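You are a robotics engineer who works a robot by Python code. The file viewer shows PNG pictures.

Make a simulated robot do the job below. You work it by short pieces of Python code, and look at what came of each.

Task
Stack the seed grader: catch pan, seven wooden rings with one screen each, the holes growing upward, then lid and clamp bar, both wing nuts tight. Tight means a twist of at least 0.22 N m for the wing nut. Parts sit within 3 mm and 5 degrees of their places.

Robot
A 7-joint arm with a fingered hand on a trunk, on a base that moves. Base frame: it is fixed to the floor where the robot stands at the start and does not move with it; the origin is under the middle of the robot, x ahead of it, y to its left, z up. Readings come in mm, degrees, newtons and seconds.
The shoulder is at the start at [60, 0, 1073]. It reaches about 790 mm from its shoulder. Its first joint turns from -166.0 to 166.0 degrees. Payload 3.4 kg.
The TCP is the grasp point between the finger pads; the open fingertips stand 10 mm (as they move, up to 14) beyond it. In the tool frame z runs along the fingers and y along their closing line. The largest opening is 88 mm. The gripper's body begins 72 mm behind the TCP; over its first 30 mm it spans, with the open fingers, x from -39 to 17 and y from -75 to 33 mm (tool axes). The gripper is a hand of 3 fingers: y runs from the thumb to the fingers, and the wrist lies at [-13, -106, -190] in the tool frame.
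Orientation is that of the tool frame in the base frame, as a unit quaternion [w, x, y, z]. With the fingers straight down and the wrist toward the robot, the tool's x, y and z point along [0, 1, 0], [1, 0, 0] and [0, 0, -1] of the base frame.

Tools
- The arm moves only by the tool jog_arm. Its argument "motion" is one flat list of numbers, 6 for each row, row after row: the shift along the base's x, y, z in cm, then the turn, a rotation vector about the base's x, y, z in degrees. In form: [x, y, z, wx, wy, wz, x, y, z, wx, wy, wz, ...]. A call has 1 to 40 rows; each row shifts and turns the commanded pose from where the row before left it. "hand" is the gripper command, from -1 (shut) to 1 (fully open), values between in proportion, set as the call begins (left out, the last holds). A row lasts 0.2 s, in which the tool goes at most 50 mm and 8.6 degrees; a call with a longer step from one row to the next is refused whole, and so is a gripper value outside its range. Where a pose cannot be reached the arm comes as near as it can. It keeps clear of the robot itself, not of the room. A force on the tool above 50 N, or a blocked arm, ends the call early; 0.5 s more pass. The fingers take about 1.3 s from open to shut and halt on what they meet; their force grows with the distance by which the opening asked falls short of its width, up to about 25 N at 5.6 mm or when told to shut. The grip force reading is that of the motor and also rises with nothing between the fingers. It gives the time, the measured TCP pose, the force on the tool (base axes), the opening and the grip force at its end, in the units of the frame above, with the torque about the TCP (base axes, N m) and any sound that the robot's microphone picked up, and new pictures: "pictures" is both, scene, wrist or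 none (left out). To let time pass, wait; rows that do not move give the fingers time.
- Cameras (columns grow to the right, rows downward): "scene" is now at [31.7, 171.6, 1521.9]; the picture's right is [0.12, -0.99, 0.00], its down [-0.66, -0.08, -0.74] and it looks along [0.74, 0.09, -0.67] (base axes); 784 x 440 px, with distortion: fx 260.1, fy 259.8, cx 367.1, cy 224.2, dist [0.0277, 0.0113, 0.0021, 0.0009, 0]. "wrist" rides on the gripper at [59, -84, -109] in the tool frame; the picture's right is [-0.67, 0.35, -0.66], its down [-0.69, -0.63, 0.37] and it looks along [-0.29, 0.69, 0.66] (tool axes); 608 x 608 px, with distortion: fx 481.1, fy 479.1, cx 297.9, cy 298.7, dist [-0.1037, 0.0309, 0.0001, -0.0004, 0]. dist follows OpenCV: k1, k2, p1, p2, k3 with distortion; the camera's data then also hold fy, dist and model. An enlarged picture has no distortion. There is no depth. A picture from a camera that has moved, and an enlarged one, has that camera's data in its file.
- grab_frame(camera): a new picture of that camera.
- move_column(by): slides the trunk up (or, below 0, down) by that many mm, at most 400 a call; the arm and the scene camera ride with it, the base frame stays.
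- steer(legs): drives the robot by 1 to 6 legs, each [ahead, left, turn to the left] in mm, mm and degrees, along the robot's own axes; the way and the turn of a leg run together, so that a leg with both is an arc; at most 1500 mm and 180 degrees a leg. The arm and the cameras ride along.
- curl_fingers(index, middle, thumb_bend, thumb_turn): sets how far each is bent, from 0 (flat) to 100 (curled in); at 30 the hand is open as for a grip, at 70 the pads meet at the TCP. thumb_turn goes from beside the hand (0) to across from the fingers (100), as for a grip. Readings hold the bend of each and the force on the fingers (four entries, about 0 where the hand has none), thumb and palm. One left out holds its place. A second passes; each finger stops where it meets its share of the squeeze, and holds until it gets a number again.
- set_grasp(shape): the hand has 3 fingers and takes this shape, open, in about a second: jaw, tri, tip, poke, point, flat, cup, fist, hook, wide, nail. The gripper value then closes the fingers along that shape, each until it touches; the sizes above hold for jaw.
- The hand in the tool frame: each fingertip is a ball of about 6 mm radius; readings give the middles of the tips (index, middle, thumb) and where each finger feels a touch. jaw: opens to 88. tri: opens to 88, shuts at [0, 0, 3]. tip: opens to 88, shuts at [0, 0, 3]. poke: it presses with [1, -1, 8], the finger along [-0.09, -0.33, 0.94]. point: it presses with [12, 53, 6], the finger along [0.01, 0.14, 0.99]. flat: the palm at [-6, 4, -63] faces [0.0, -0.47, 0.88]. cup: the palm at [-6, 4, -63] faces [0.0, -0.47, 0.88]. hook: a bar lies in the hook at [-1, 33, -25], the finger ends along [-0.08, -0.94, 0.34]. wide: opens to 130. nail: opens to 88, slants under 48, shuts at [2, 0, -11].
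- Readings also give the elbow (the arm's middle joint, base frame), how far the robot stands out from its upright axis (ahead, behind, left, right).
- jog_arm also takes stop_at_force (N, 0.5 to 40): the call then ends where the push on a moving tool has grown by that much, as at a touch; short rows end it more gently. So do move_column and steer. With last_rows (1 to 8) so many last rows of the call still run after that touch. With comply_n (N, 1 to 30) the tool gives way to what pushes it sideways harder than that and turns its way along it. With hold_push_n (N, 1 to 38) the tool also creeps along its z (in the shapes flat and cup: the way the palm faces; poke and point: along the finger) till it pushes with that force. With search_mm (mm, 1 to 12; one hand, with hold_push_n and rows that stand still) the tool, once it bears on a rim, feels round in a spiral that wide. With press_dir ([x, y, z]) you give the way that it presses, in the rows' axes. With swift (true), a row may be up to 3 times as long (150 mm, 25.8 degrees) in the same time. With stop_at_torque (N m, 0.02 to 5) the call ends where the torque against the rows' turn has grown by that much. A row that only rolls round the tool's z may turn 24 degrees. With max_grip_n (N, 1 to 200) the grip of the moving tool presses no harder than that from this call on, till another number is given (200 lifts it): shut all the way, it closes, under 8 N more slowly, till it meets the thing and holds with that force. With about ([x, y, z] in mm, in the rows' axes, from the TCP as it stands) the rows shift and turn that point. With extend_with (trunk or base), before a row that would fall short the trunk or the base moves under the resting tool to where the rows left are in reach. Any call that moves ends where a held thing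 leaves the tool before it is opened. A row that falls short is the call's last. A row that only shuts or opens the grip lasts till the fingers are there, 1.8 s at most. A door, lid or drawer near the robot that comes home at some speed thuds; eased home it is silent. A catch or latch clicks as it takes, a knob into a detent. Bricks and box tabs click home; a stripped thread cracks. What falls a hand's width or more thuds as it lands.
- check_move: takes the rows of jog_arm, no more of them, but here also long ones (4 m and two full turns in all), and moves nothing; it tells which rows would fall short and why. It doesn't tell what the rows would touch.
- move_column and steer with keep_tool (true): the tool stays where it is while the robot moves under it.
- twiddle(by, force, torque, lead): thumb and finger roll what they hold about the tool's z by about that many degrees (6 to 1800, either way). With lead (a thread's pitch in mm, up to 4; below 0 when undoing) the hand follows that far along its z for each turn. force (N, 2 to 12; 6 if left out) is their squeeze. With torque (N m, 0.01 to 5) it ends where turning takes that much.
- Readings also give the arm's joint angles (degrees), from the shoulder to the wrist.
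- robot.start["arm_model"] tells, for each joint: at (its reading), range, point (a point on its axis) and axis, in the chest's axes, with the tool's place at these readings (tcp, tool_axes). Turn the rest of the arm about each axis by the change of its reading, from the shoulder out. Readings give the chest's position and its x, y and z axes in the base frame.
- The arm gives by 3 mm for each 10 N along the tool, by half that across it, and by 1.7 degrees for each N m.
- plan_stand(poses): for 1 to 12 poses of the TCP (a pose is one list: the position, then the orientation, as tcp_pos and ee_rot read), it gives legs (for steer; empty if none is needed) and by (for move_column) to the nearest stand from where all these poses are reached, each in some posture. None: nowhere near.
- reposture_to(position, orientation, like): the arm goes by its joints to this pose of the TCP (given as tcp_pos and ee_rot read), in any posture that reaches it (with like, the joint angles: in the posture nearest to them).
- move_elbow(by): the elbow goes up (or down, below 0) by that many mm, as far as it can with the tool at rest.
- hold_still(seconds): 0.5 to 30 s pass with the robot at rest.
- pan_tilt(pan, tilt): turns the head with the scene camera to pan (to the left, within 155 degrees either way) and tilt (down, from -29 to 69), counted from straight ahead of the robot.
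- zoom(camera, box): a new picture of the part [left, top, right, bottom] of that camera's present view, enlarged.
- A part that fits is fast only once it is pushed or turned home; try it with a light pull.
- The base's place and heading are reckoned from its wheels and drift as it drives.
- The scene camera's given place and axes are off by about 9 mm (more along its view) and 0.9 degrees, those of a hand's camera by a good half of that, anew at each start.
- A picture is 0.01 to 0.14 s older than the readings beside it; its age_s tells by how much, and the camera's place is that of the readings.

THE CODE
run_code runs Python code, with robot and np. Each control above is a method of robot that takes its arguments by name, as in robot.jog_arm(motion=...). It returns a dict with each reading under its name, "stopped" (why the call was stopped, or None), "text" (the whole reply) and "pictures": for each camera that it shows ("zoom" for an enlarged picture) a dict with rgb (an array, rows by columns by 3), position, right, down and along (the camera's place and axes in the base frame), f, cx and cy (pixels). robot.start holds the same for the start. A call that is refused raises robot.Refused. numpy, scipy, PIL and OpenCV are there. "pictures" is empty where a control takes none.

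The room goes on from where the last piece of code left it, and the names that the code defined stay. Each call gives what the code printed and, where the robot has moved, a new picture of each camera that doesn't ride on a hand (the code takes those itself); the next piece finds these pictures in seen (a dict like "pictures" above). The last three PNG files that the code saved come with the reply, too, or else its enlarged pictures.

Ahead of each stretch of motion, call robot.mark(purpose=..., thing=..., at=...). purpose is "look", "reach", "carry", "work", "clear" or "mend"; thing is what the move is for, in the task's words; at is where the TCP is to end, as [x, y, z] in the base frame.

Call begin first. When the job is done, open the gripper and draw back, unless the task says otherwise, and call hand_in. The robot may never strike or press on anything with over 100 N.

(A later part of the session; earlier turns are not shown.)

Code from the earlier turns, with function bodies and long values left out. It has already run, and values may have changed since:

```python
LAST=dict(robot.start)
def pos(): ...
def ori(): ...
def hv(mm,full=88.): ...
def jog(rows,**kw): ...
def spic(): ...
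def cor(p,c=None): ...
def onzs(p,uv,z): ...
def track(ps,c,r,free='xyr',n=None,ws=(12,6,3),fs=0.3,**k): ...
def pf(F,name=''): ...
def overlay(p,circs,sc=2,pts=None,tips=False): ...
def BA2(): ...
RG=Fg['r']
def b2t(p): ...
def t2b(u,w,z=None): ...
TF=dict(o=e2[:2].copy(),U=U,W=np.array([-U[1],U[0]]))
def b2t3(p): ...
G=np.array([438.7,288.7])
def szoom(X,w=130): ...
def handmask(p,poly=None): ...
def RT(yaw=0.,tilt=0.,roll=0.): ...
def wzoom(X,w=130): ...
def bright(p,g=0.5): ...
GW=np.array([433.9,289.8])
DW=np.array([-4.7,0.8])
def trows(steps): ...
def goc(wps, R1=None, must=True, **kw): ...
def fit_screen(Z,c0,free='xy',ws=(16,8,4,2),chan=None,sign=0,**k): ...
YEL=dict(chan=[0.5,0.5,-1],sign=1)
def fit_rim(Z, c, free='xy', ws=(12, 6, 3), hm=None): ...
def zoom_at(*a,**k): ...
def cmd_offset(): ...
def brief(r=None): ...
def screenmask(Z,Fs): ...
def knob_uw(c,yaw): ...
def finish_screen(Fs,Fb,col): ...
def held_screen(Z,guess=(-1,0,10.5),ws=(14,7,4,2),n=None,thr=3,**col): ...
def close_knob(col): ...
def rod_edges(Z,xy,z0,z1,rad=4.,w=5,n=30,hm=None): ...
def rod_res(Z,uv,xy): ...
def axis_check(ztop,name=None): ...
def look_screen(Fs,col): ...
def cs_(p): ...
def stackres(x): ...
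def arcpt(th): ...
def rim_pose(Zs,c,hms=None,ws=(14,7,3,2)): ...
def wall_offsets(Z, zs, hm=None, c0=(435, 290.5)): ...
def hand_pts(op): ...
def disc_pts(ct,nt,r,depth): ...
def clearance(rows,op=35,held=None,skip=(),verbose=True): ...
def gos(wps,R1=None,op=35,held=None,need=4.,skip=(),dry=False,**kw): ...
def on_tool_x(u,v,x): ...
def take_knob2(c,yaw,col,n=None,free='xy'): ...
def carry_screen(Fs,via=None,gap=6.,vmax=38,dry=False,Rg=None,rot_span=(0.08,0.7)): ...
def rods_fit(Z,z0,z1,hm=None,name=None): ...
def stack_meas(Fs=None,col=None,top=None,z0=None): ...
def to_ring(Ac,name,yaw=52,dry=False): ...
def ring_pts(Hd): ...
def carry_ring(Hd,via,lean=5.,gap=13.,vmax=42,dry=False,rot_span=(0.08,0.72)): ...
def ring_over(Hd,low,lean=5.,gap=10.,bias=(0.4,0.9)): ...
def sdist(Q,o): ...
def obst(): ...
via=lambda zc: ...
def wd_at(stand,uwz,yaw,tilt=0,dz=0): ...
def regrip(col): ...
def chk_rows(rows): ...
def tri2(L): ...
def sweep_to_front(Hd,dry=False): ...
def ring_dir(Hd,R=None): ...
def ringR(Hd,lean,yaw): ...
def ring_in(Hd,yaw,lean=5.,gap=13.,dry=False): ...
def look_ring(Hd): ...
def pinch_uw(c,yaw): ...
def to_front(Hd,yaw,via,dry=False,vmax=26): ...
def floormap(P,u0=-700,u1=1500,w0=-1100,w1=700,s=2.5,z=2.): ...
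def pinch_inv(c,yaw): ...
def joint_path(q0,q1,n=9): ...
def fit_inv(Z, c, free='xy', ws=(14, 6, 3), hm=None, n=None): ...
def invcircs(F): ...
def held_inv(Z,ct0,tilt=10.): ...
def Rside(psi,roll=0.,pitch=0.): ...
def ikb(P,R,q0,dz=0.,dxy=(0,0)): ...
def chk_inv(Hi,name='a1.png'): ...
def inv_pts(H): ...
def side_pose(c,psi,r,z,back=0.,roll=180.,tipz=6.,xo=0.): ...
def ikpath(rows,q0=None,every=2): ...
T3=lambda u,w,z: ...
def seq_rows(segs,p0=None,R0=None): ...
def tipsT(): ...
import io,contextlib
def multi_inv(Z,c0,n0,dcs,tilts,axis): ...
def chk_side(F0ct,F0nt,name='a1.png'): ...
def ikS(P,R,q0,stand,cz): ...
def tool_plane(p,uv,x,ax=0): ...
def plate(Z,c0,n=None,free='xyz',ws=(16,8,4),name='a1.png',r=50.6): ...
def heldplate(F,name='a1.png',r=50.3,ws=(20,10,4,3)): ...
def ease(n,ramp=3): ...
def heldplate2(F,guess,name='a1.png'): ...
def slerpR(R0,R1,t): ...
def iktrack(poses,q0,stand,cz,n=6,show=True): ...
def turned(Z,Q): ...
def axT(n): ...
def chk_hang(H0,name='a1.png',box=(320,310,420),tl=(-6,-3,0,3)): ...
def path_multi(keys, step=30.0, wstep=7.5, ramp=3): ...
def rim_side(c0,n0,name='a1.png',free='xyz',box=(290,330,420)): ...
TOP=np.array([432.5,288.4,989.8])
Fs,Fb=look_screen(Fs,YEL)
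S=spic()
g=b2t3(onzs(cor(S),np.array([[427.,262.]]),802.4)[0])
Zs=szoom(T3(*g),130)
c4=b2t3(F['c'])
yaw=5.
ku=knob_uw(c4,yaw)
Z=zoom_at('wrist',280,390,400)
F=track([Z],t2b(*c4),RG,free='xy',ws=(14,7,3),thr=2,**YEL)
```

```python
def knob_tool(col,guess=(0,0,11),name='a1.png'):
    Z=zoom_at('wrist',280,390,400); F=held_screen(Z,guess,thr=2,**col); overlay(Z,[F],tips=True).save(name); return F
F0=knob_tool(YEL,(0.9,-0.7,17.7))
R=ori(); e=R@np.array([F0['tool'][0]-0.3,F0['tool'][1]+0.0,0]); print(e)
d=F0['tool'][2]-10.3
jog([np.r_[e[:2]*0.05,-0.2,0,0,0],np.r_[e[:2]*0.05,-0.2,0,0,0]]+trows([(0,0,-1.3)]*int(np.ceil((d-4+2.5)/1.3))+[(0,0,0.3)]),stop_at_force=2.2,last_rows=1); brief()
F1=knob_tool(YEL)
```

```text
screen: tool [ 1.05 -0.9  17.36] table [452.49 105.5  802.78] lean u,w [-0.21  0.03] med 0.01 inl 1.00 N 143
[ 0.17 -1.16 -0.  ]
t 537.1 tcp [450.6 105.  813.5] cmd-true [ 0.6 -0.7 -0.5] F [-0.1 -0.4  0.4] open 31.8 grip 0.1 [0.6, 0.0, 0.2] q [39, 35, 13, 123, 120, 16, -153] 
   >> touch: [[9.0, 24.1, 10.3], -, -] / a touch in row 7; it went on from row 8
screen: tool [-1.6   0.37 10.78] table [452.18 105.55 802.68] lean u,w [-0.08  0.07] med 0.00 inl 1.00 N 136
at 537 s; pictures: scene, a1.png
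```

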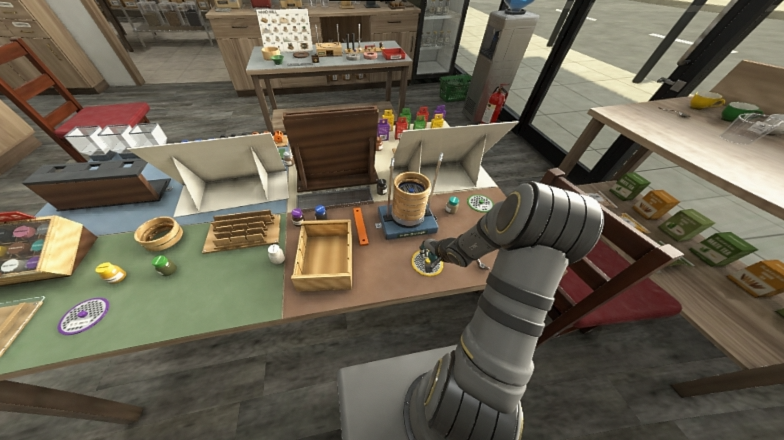

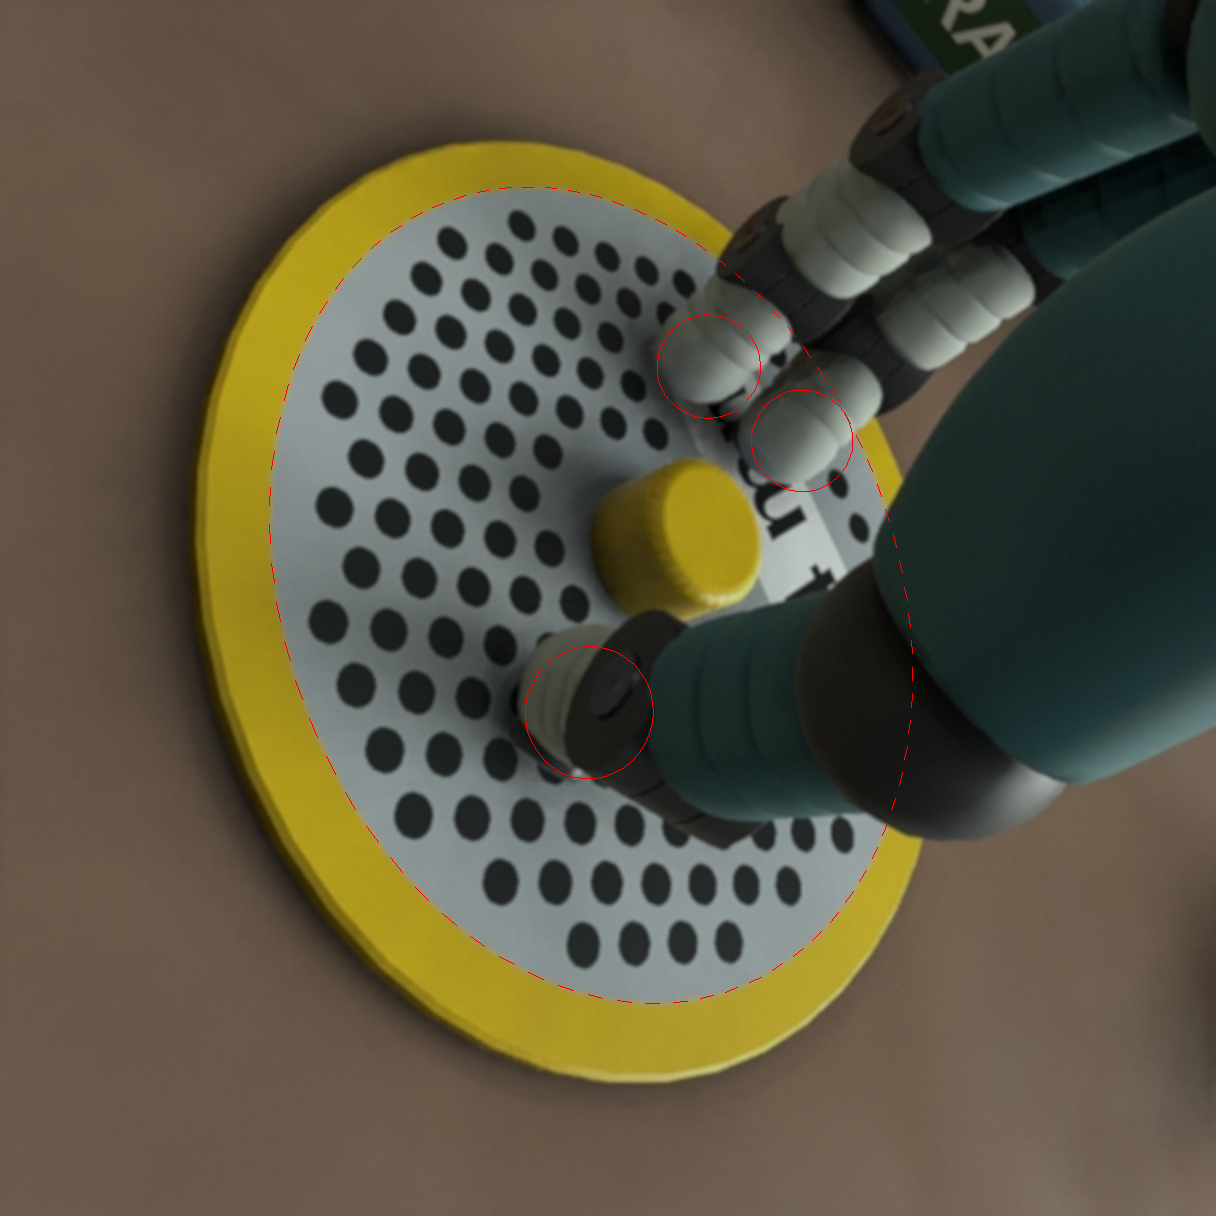

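```python
R=ori(); e=R@np.array([-2.2,0,-0.3])
jog([np.r_[e/10,0,0,0]]); brief()
F1=knob_tool(YEL)
```

```text
t 537.8 tcp [453.7 104.8 812.5] cmd-true [-0.1 -0.4  0.8] F [0.8 0.  0.8] open 33.1 grip 0.0 [0.1, 0.0, 0.6] q [40, 35, 13, 122, 119, 15, -152] 
   >> touch: [-, -, [2.6, -26.1, 9.8]]
screen: tool [ 1.15  1.46 10.72] table [452.42 106.18 801.76] lean u,w [-0.12  0.04] med 0.01 inl 1.00 N 137
at 538 s; pictures: scene, a1.png
```

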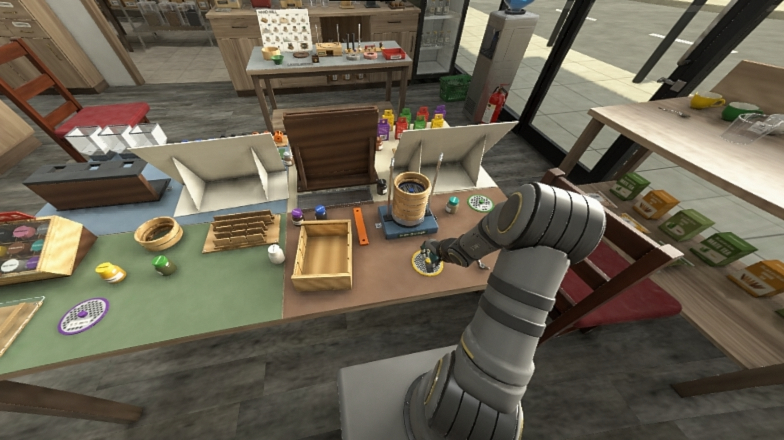

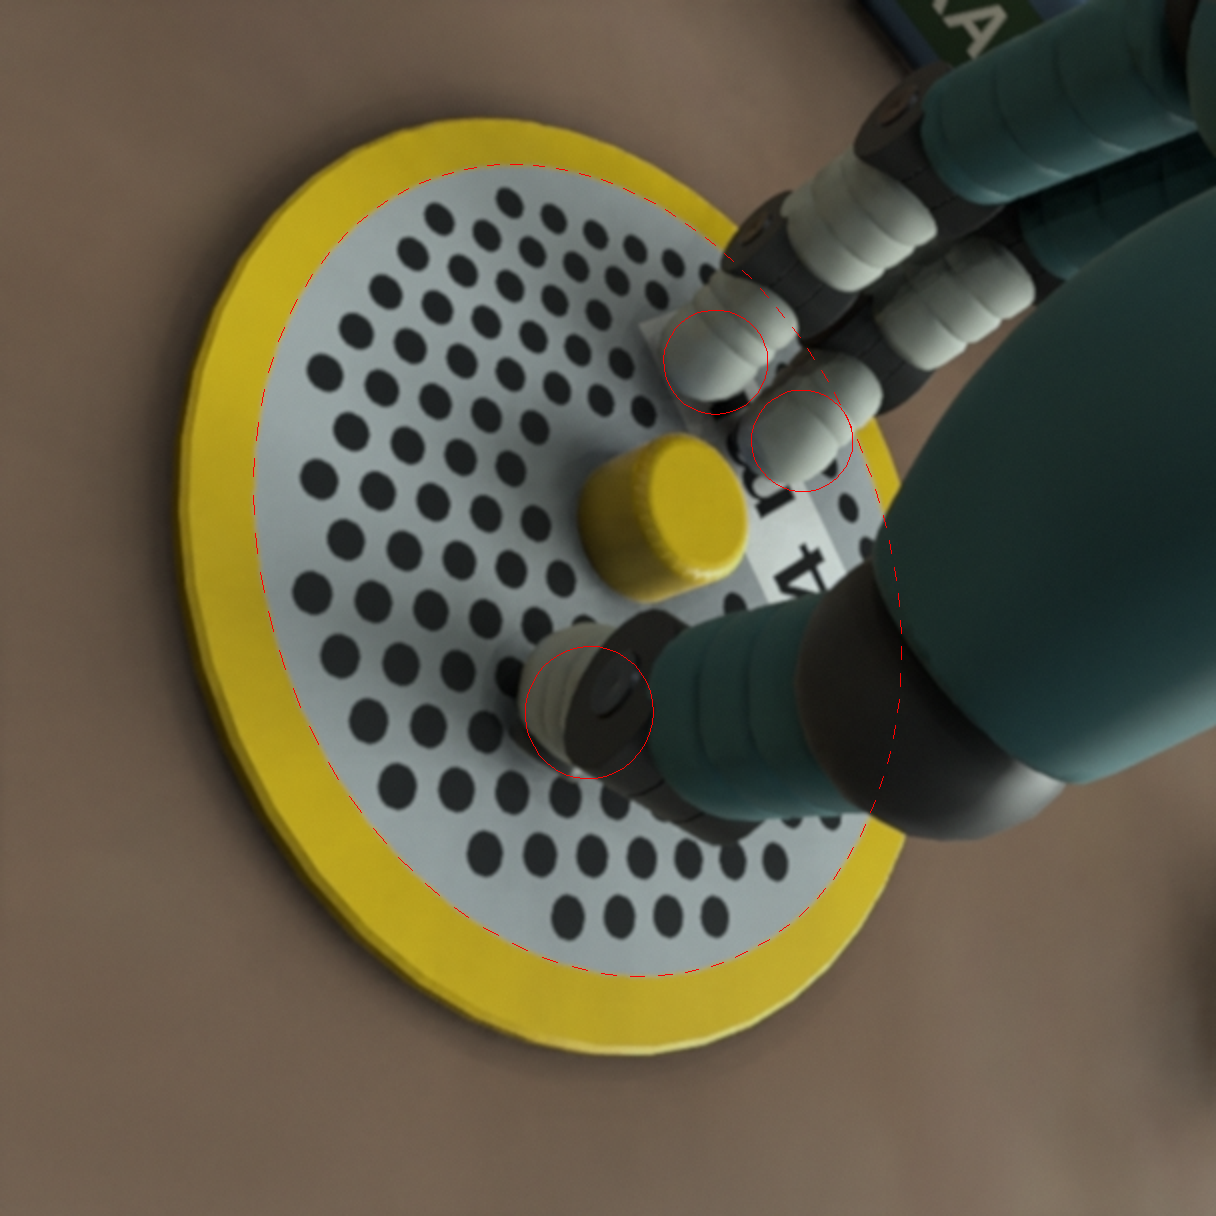

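```python
jog(trows([(0,0,0.3),(0,0,0),(0,0,0)]),hand=-1,max_grip_n=8); brief(); print(LAST['fingertips'])
Fs=knob_tool(YEL)
```

```text
t 539.3 tcp [453.6 104.8 812.9] cmd-true [ 0.  -0.4  0.6] F [ 0.7 -0.4  2.1] open 7.5 grip 8.1 [1.9, 0.9, 4.5] q [40, 35, 13, 122, 119, 15, -152] 
   >> mean force: [-0.55, 0.51, 1.82] / touch: [[2.0, 5.2, 3.6], [-5.6, 4.7, 2.8], [0.9, -13.5, 5.7]]
[[5.1, 8.5, 4.5], [-9.3, 7.4, 2.6], [-0.6, -15.5, 2.9]]
screen: tool [ 0.56 -1.66 11.15] table [453.14 103.11 801.73] lean u,w [-0.13  0.  ] med 0.01 inl 1.00 N 139
at 539 s; pictures: scene, a1.png
```

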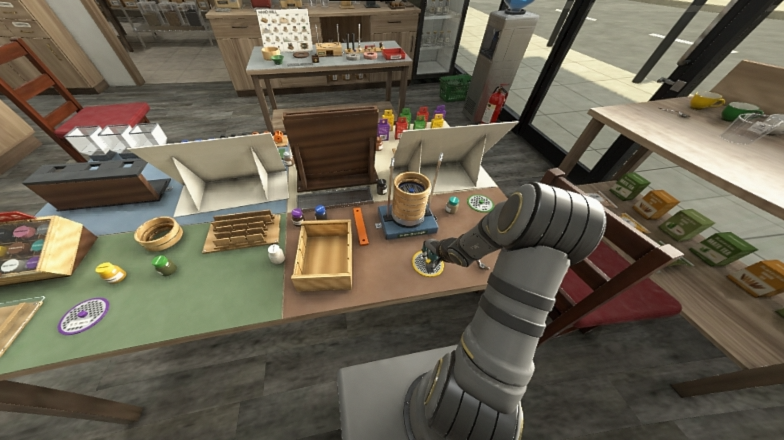

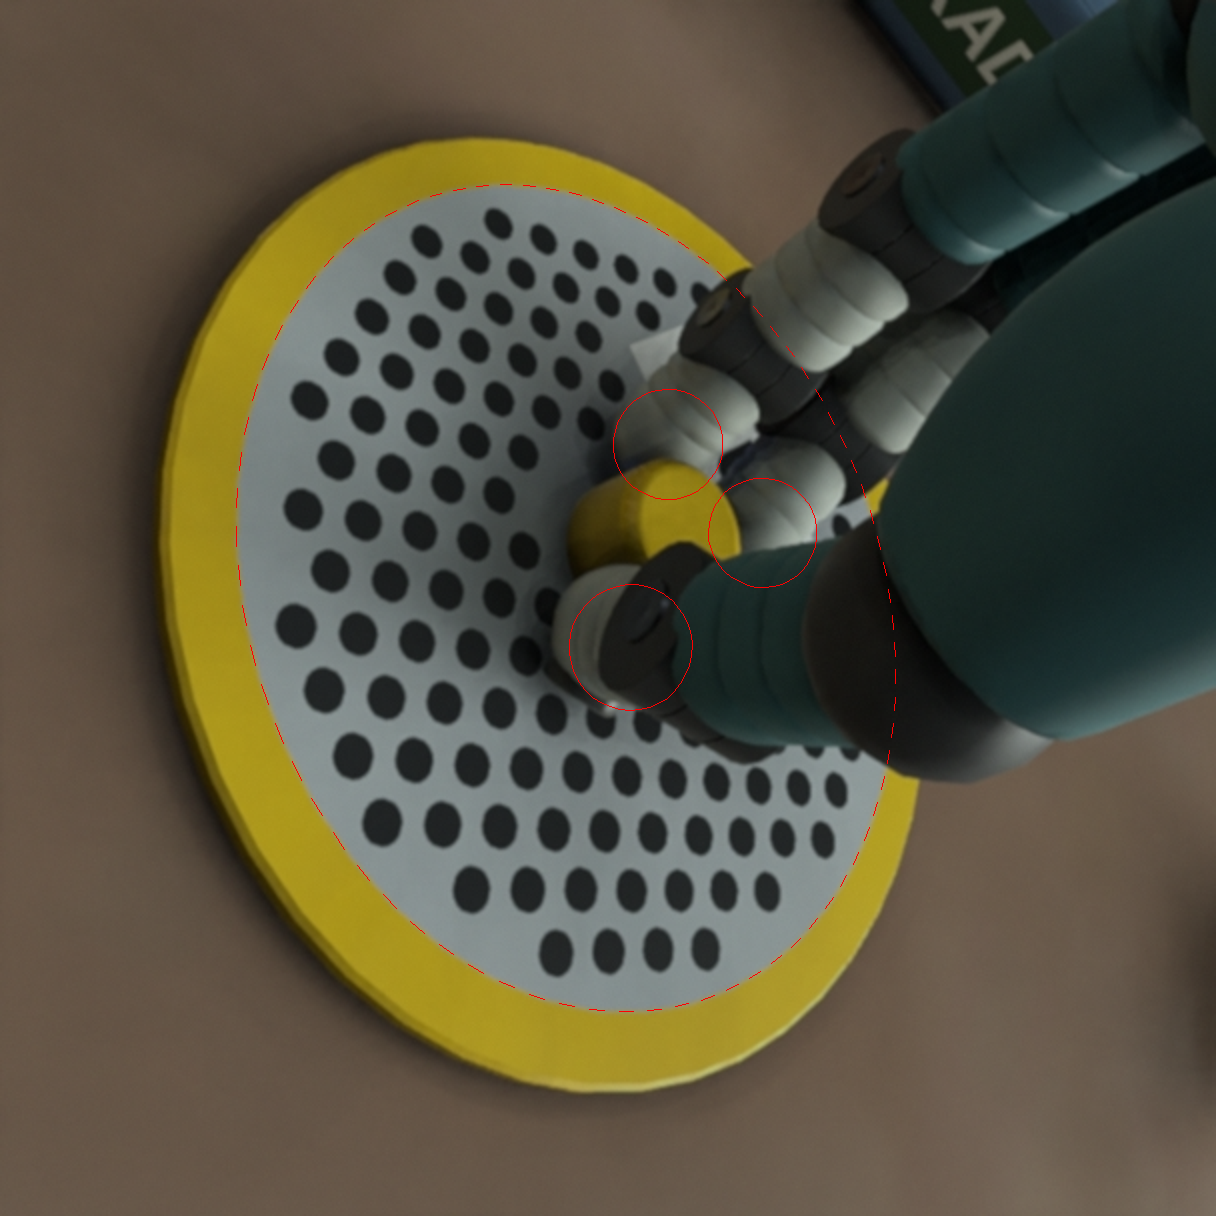

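```python
robot.mark(purpose='carry',thing='4 mm screen',at=[float(x) for x in t2b(TOP[0],TOP[1],TOP[2]-7)])
jog(trows([(0,0,1),(0,0,2),(0,0,4),(0,0,7),(0,0,7),(0,0,4)])); brief(); print(LAST['fingertips'])
Fs=knob_tool(YEL,Fs['tool'])
```

```text
t 540.9 tcp [453.4 104.8 838.8] cmd-true [ 0.2 -0.4 -0.3] F [ 0.3  0.2 -0.4] open 6.7 grip 8.3 [6.0, 2.5, 8.1] q [45, 31, 19, 124, 108, 12, -141] 
   >> touch: [[3.6, 6.1, 4.2], [-7.1, 4.1, 2.6], [0.4, -9.2, 3.4]]
[[5.1, 8.5, 4.5], [-9.3, 8.1, 3.0], [-1.0, -13.4, 3.1]]
screen: tool [-0.09 -0.56 11.09] table [453.5  104.23 827.76] lean u,w [-2.2   0.26] med 0.00 inl 1.00 N 137
at 541 s; pictures: scene, a1.png
```

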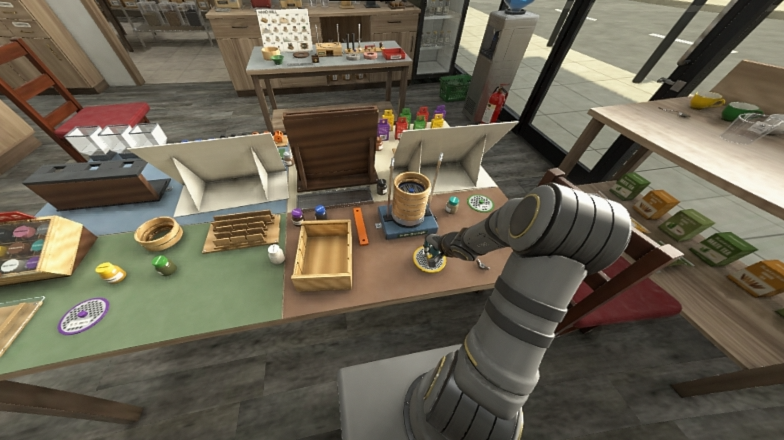

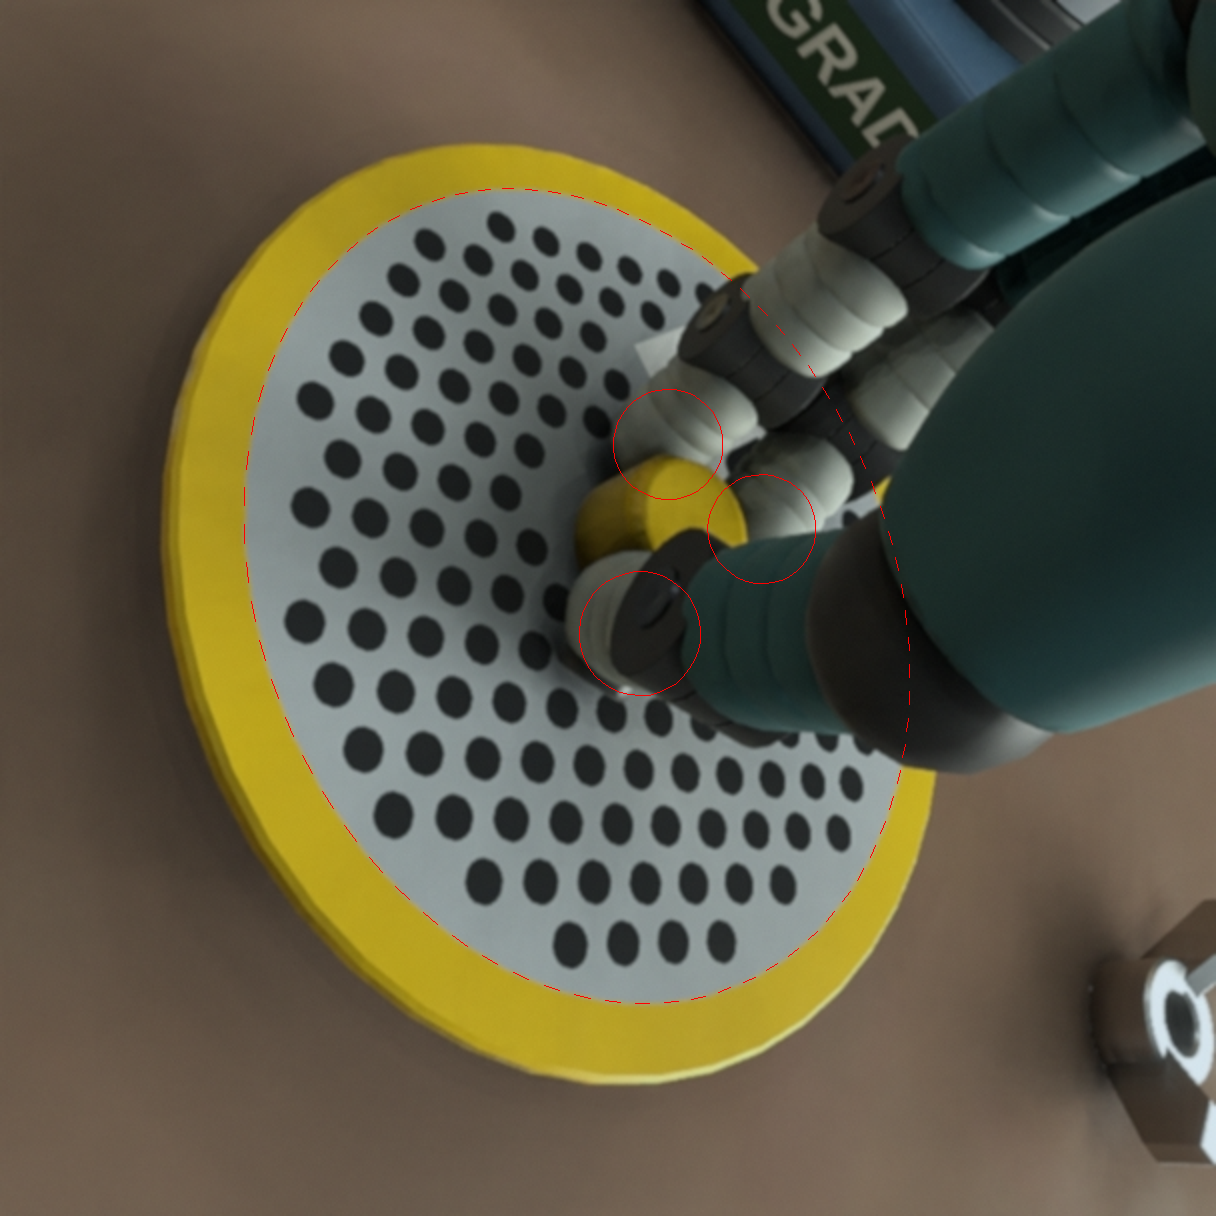

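```python
r=carry_screen(Fs,via=lambda zc:[(445,125,zc-25),(434,175,zc)],vmax=28); brief(); print(LAST['fingertips'])
Fs,Fb=look_screen(Fs,YEL); print(b2t3(Fs['c'])-b2t3(Fb['c']))
```

```text
clearance (16 rows): stack 6.2 (row 15, pt 114), rodL 18.1 (row 15, pt 43), rodR 20.9 (row 15, pt 61), table 23.0 (row 0, pt 114)
t 544.7 tcp [ 430.8  288.5 1010. ] cmd-true [ 2.2  0.1 -1. ] F [-1.  -0.5 -0.3] open 6.8 grip 5.4 [5.8, 2.2, 6.2] q [14, 38, -1, 71, 19, 37, -26] 
   >> touch: [[3.1, 5.9, 4.2], [-5.8, 3.4, 3.5], [1.7, -8.5, 2.9]]
[[5.1, 8.5, 4.5], [-9.3, 8.1, 3.0], [0.2, -12.9, 3.5]]
screen: tool [ 0.35 -0.77 11.11] table [430.   287.84 998.92] lean u,w [ 0.51 -0.47] med 0.01 inl 1.00 N 137
rim [432.13 287.53 989.8 ] med 0.09 inl 1.00 N 57
[-2.12  0.31  9.12]
at 545 s; pictures: scene, a1.png
```

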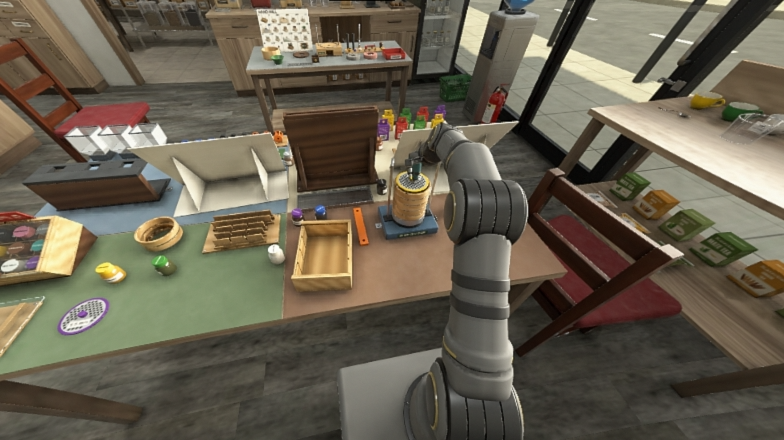

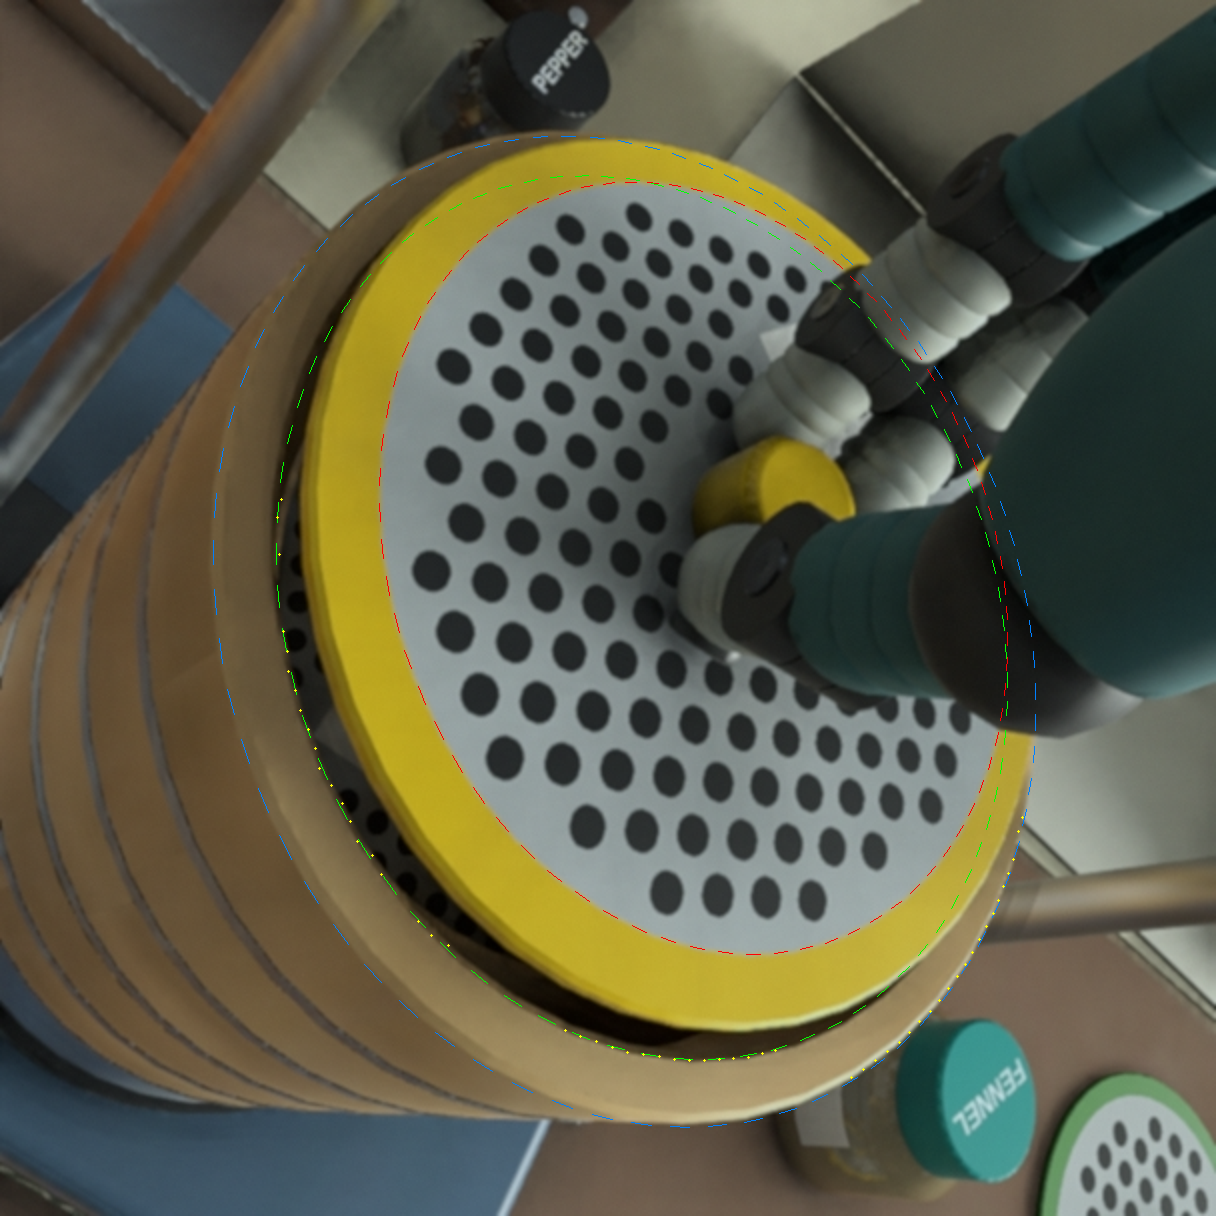

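```python
Fs,Fb=finish_screen(Fs,Fb,YEL)
ax,Fb,Fs=stack_meas(Fs,YEL); print(LAST['fingertips'])
```

```text
t 548.1 tcp [431.9 288.3 981.7] cmd-true [1.9 0.1 0.5] F [ 0.1 -0.2  1.3] open 6.9 grip 6.5 [6.1, 2.7, 7.2] q [16, 39, 0, 74, 20, 33, -28] | stopped
   >> touch: [[4.3, 5.3, 3.7], [-5.8, 4.8, 2.7], [0.0, -9.7, 3.1]] / stopped in row 13
expected z 982.9
screen: tool [-0.06 -0.67 11.01] table [431.57 287.71 970.7 ] lean u,w [-0.06  0.18] med 0.02 inl 1.00 N 101
rim [431.59 287.95 989.8 ] med 0.09 inl 1.00 N 78
below the rim by 19.1
axis by rods [434.18 290.97] N [30, 6] med 0.05
rim [431.62 288.01 989.8 ] med 0.14 inl 1.00 N 91
rim off axis [-2.56 -2.95]
screen: tool [ 0.01 -0.73 10.9 ] table [431.51 287.65 970.81] lean u,w [0.02 0.23] med 0.02 inl 1.00 N 102
screen off axis [-2.67 -3.31]
[[4.5, 8.5, 3.5], [-9.3, 8.1, 3.0], [0.2, -12.9, 3.5]]
at 548 s; pictures: scene, a2.png, a1.png
```

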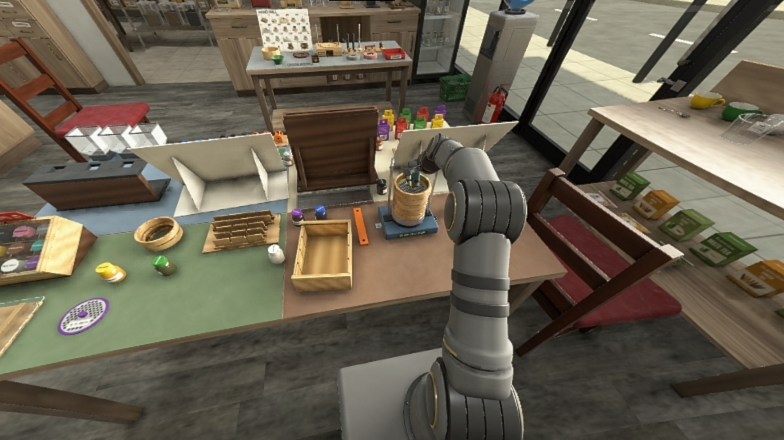

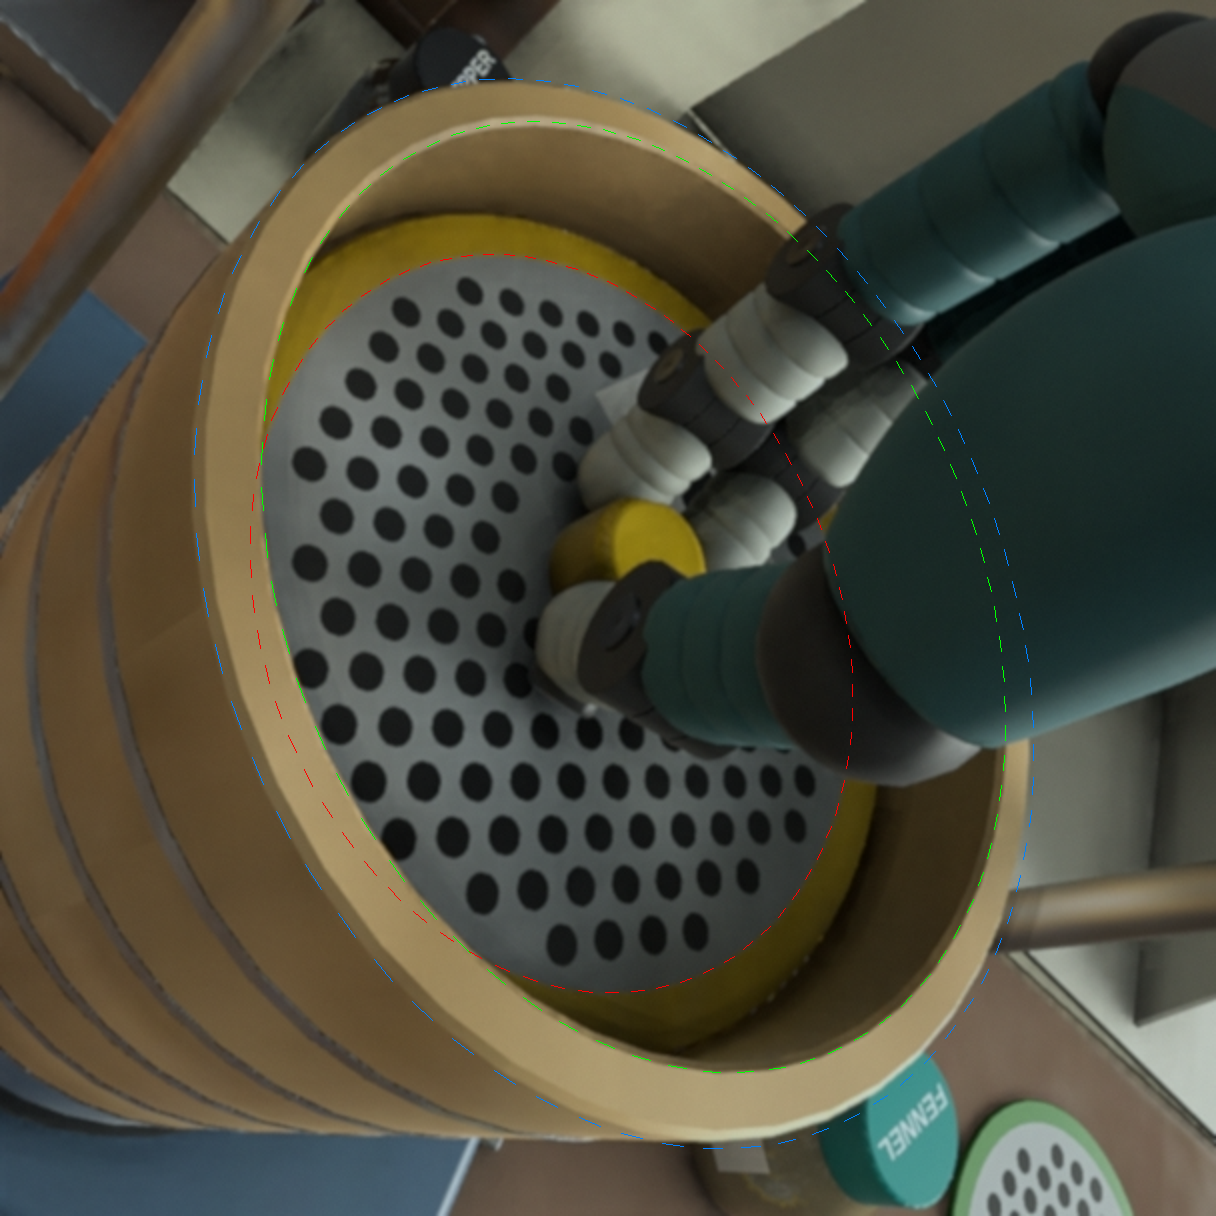

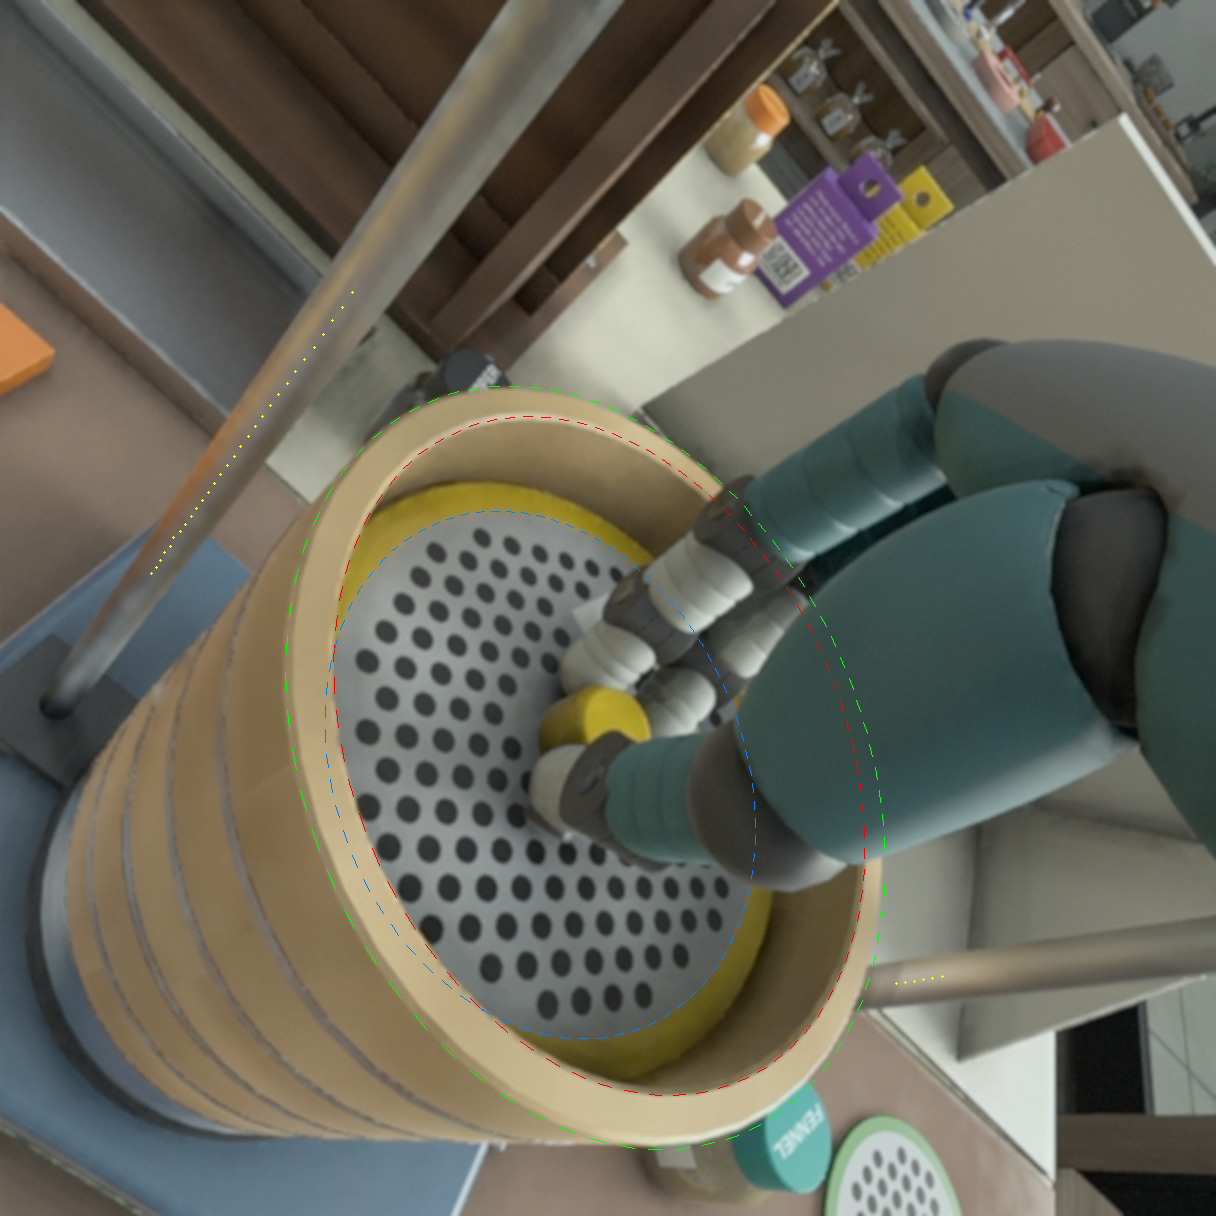

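```python
zs=[870.2,894.1,918.0,941.9,965.8]
Zs=szoom(t2b(*G,950),110)
print('scene'); Ws=wall_offsets(Zs,zs,c0=(433.5,289.5)); 
out=[]
for s_ in (-1,1):
    xy=t2b(G[0]+74.1*s_,G[1]); uv=rod_edges(Zs,xy,900 if s_<0 else 880,1040 if s_<0 else 1040); out.append(uv); print('rod',s_,len(uv),np.median(rod_res(Zs,uv,xy)).round(2))
Frs=fit_rim(cs_(Zs),t2b(432.5,288.5,989.7),ws=(6,3,2))
overlay(cs_(Zs),Ws+[Frs],pts=np.concatenate(out)).save('a1.png')
print('wrist'); Z2=zoom_at('wrist',150,440,320); Ww=wall_offsets(Z2,[z-1.0 for z in zs],screenmask(Z2,Fs),c0=(433.5,289.5)); overlay(bright(Z2,.7),Ww).save('a2.png')
print(G,GW)
```

```text
scene
  ring foot z 870 [433.64 290.23] N 70 med 0.01
  ring foot z 894 [433.2  289.98] N 69 med 0.11
  ring foot z 918 [433.34 290.03] N 65 med 0.11
  ring foot z 942 [432.98 289.99] N 61 med 0.12
  ring foot z 966 [432.32 289.87] N 64 med 0.09
rod -1 30 0.17
rod 1 30 -0.33
rim [431.8  288.12 989.7 ] med 0.11 inl 0.95 N 135
wrist
  ring foot z 869 [433.52 289.69] N 60 med 0.05
  ring foot z 893 [432.98 289.39] N 59 med 0.05
  ring foot z 917 [433.09 289.42] N 58 med 0.04
  ring foot z 941 [432.69 289.36] N 51 med 0.04
  ring foot z 965 [432.02 289.29] N 51 med 0.05
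[438.7 288.7] [433.9 289.8]
at 548 s; pictures: a1.png, a2.png
```

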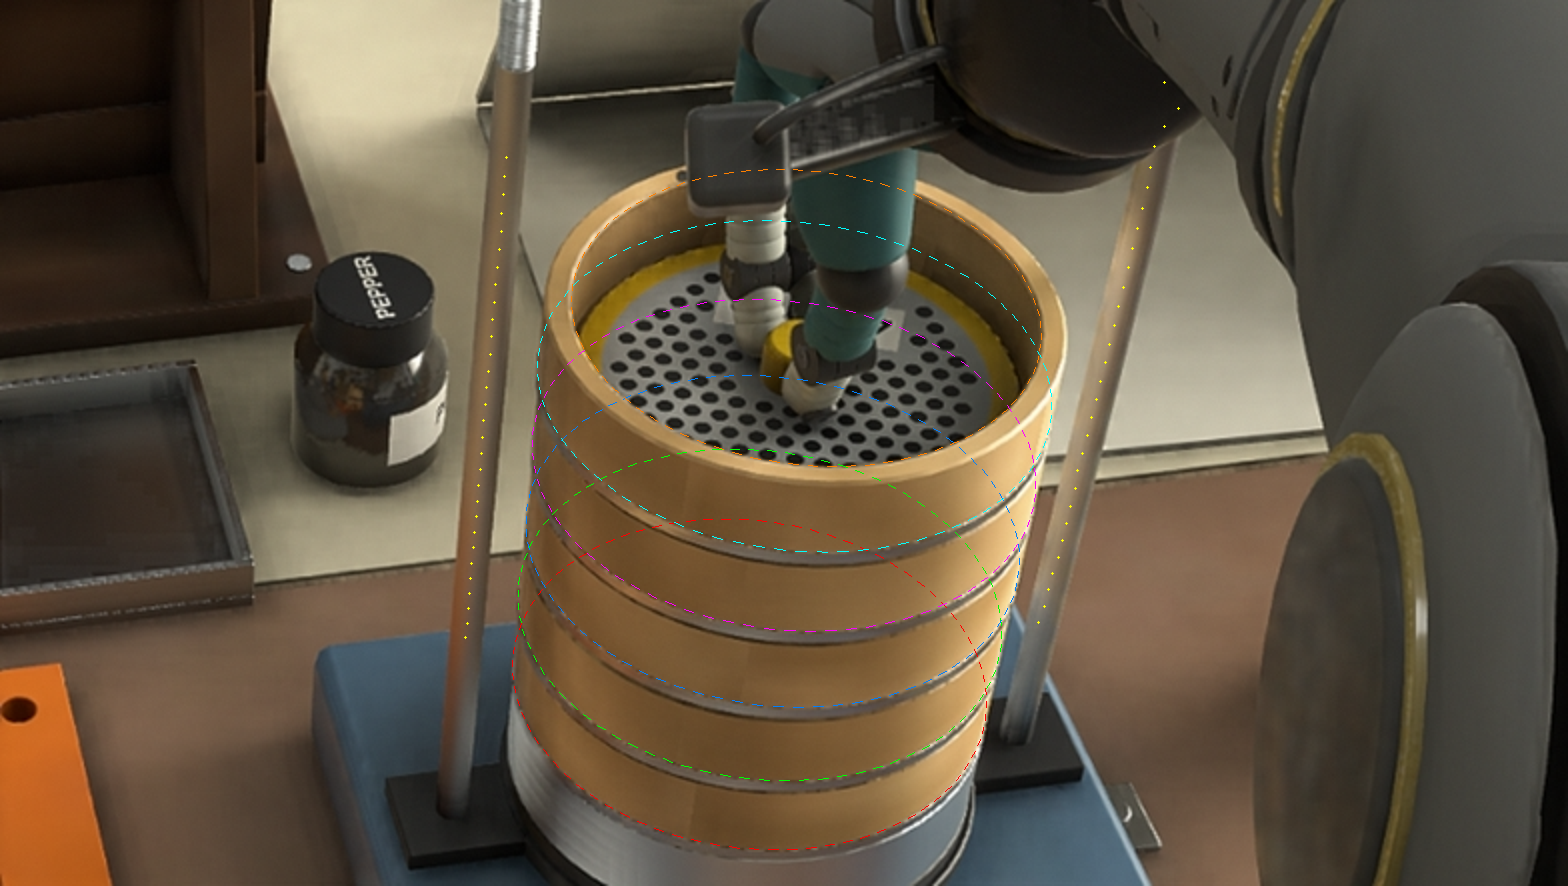

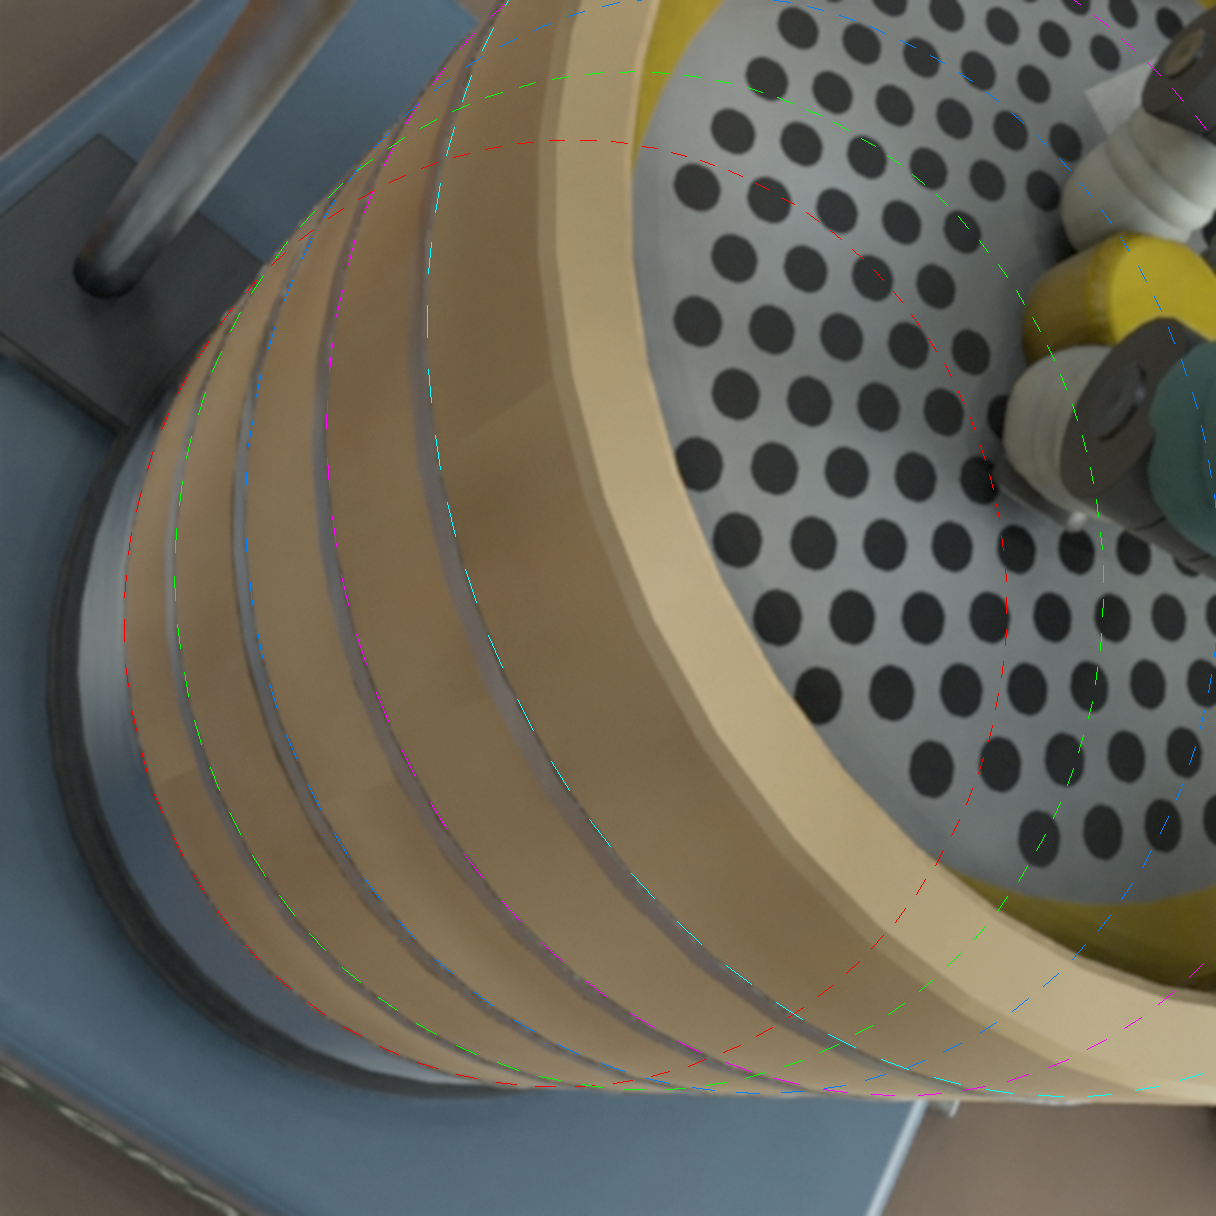

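```python
d=np.array([0.8,0.6]); need=4.8
robot.mark(purpose='work',thing='wooden ring 5 and its screen, centred on the axis',at=[float(x) for x in pos()+np.r_[(d[0]*TF['U']+d[1]*TF['W'])*3,0]])
jog(trows([(d[0]*need/4,d[1]*need/4,0.1)]*4),stop_at_force=5); brief()
def stack_report(Fs,col,zs,top):
    Z=zoom_at('wrist',303,303,604); hm=handmask(Z)
    Fs=held_screen(Z,Fs['tool'],ws=(8,4,2),**col); dz=Fs['c'][2]+18-top[2]
    ax,pts=rods_fit(Z,(top[2]-70,top[2]-10),(top[2]+15,top[2]+45),hm)
    with contextlib.redirect_stdout(io.StringIO()):
        Fb=fit_rim(Z,t2b(top[0],top[1],top[2]+dz),ws=(10,5,3,2),hm=hm)
        Z2=zoom_at('wrist',150,440,320); Ww=wall_offsets(Z2,[z+dz for z in zs],screenmask(Z2,Fs),c0=(433.5,289.5))
    print('screen off axis',(b2t(Fs['c'])-ax).round(1),'rim',(b2t(Fb['c'])-ax).round(1),'bands',[(b2t(w['c'])-ax).round(1).tolist() for w in Ww])
    overlay(bright(Z,.7),[Fb,(Fb['c'],57.8),Fs],pts=pts).save('a1.png'); return Fs,Fb,ax
Fs,Fb,ax=stack_report(Fs,YEL,zs,TOP)
```

```text
t 549.5 tcp [436.1 290.3 983.7] cmd-true [ 1.6  1.  -1.1] F [-0.7 -0.4 -0.4] open 8.0 grip 5.2 [5.8, 1.9, 6.4] q [16, 40, 0, 72, 20, 34, -28] 
   >> touch: [[4.1, 4.6, 4.1], [-5.8, 3.8, 2.3], [-0.3, -9.6, 2.6]]
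screen: tool [ 0.34 -1.19 10.9 ] table [435.4  289.16 972.82] lean u,w [0.6  0.47] med 0.00 inl 1.00 N 136
axis by rods [433.85 289.54] N [30, 8] med 0.06
screen off axis [ 1.5 -0.4] rim [-0.2 -1.7] bands [[-0.8, -1.1], [-1.3, -1.5], [-1.5, -0.8], [-0.8, -1.0], [0.0, -0.9]]
at 550 s; pictures: scene, a1.png
```

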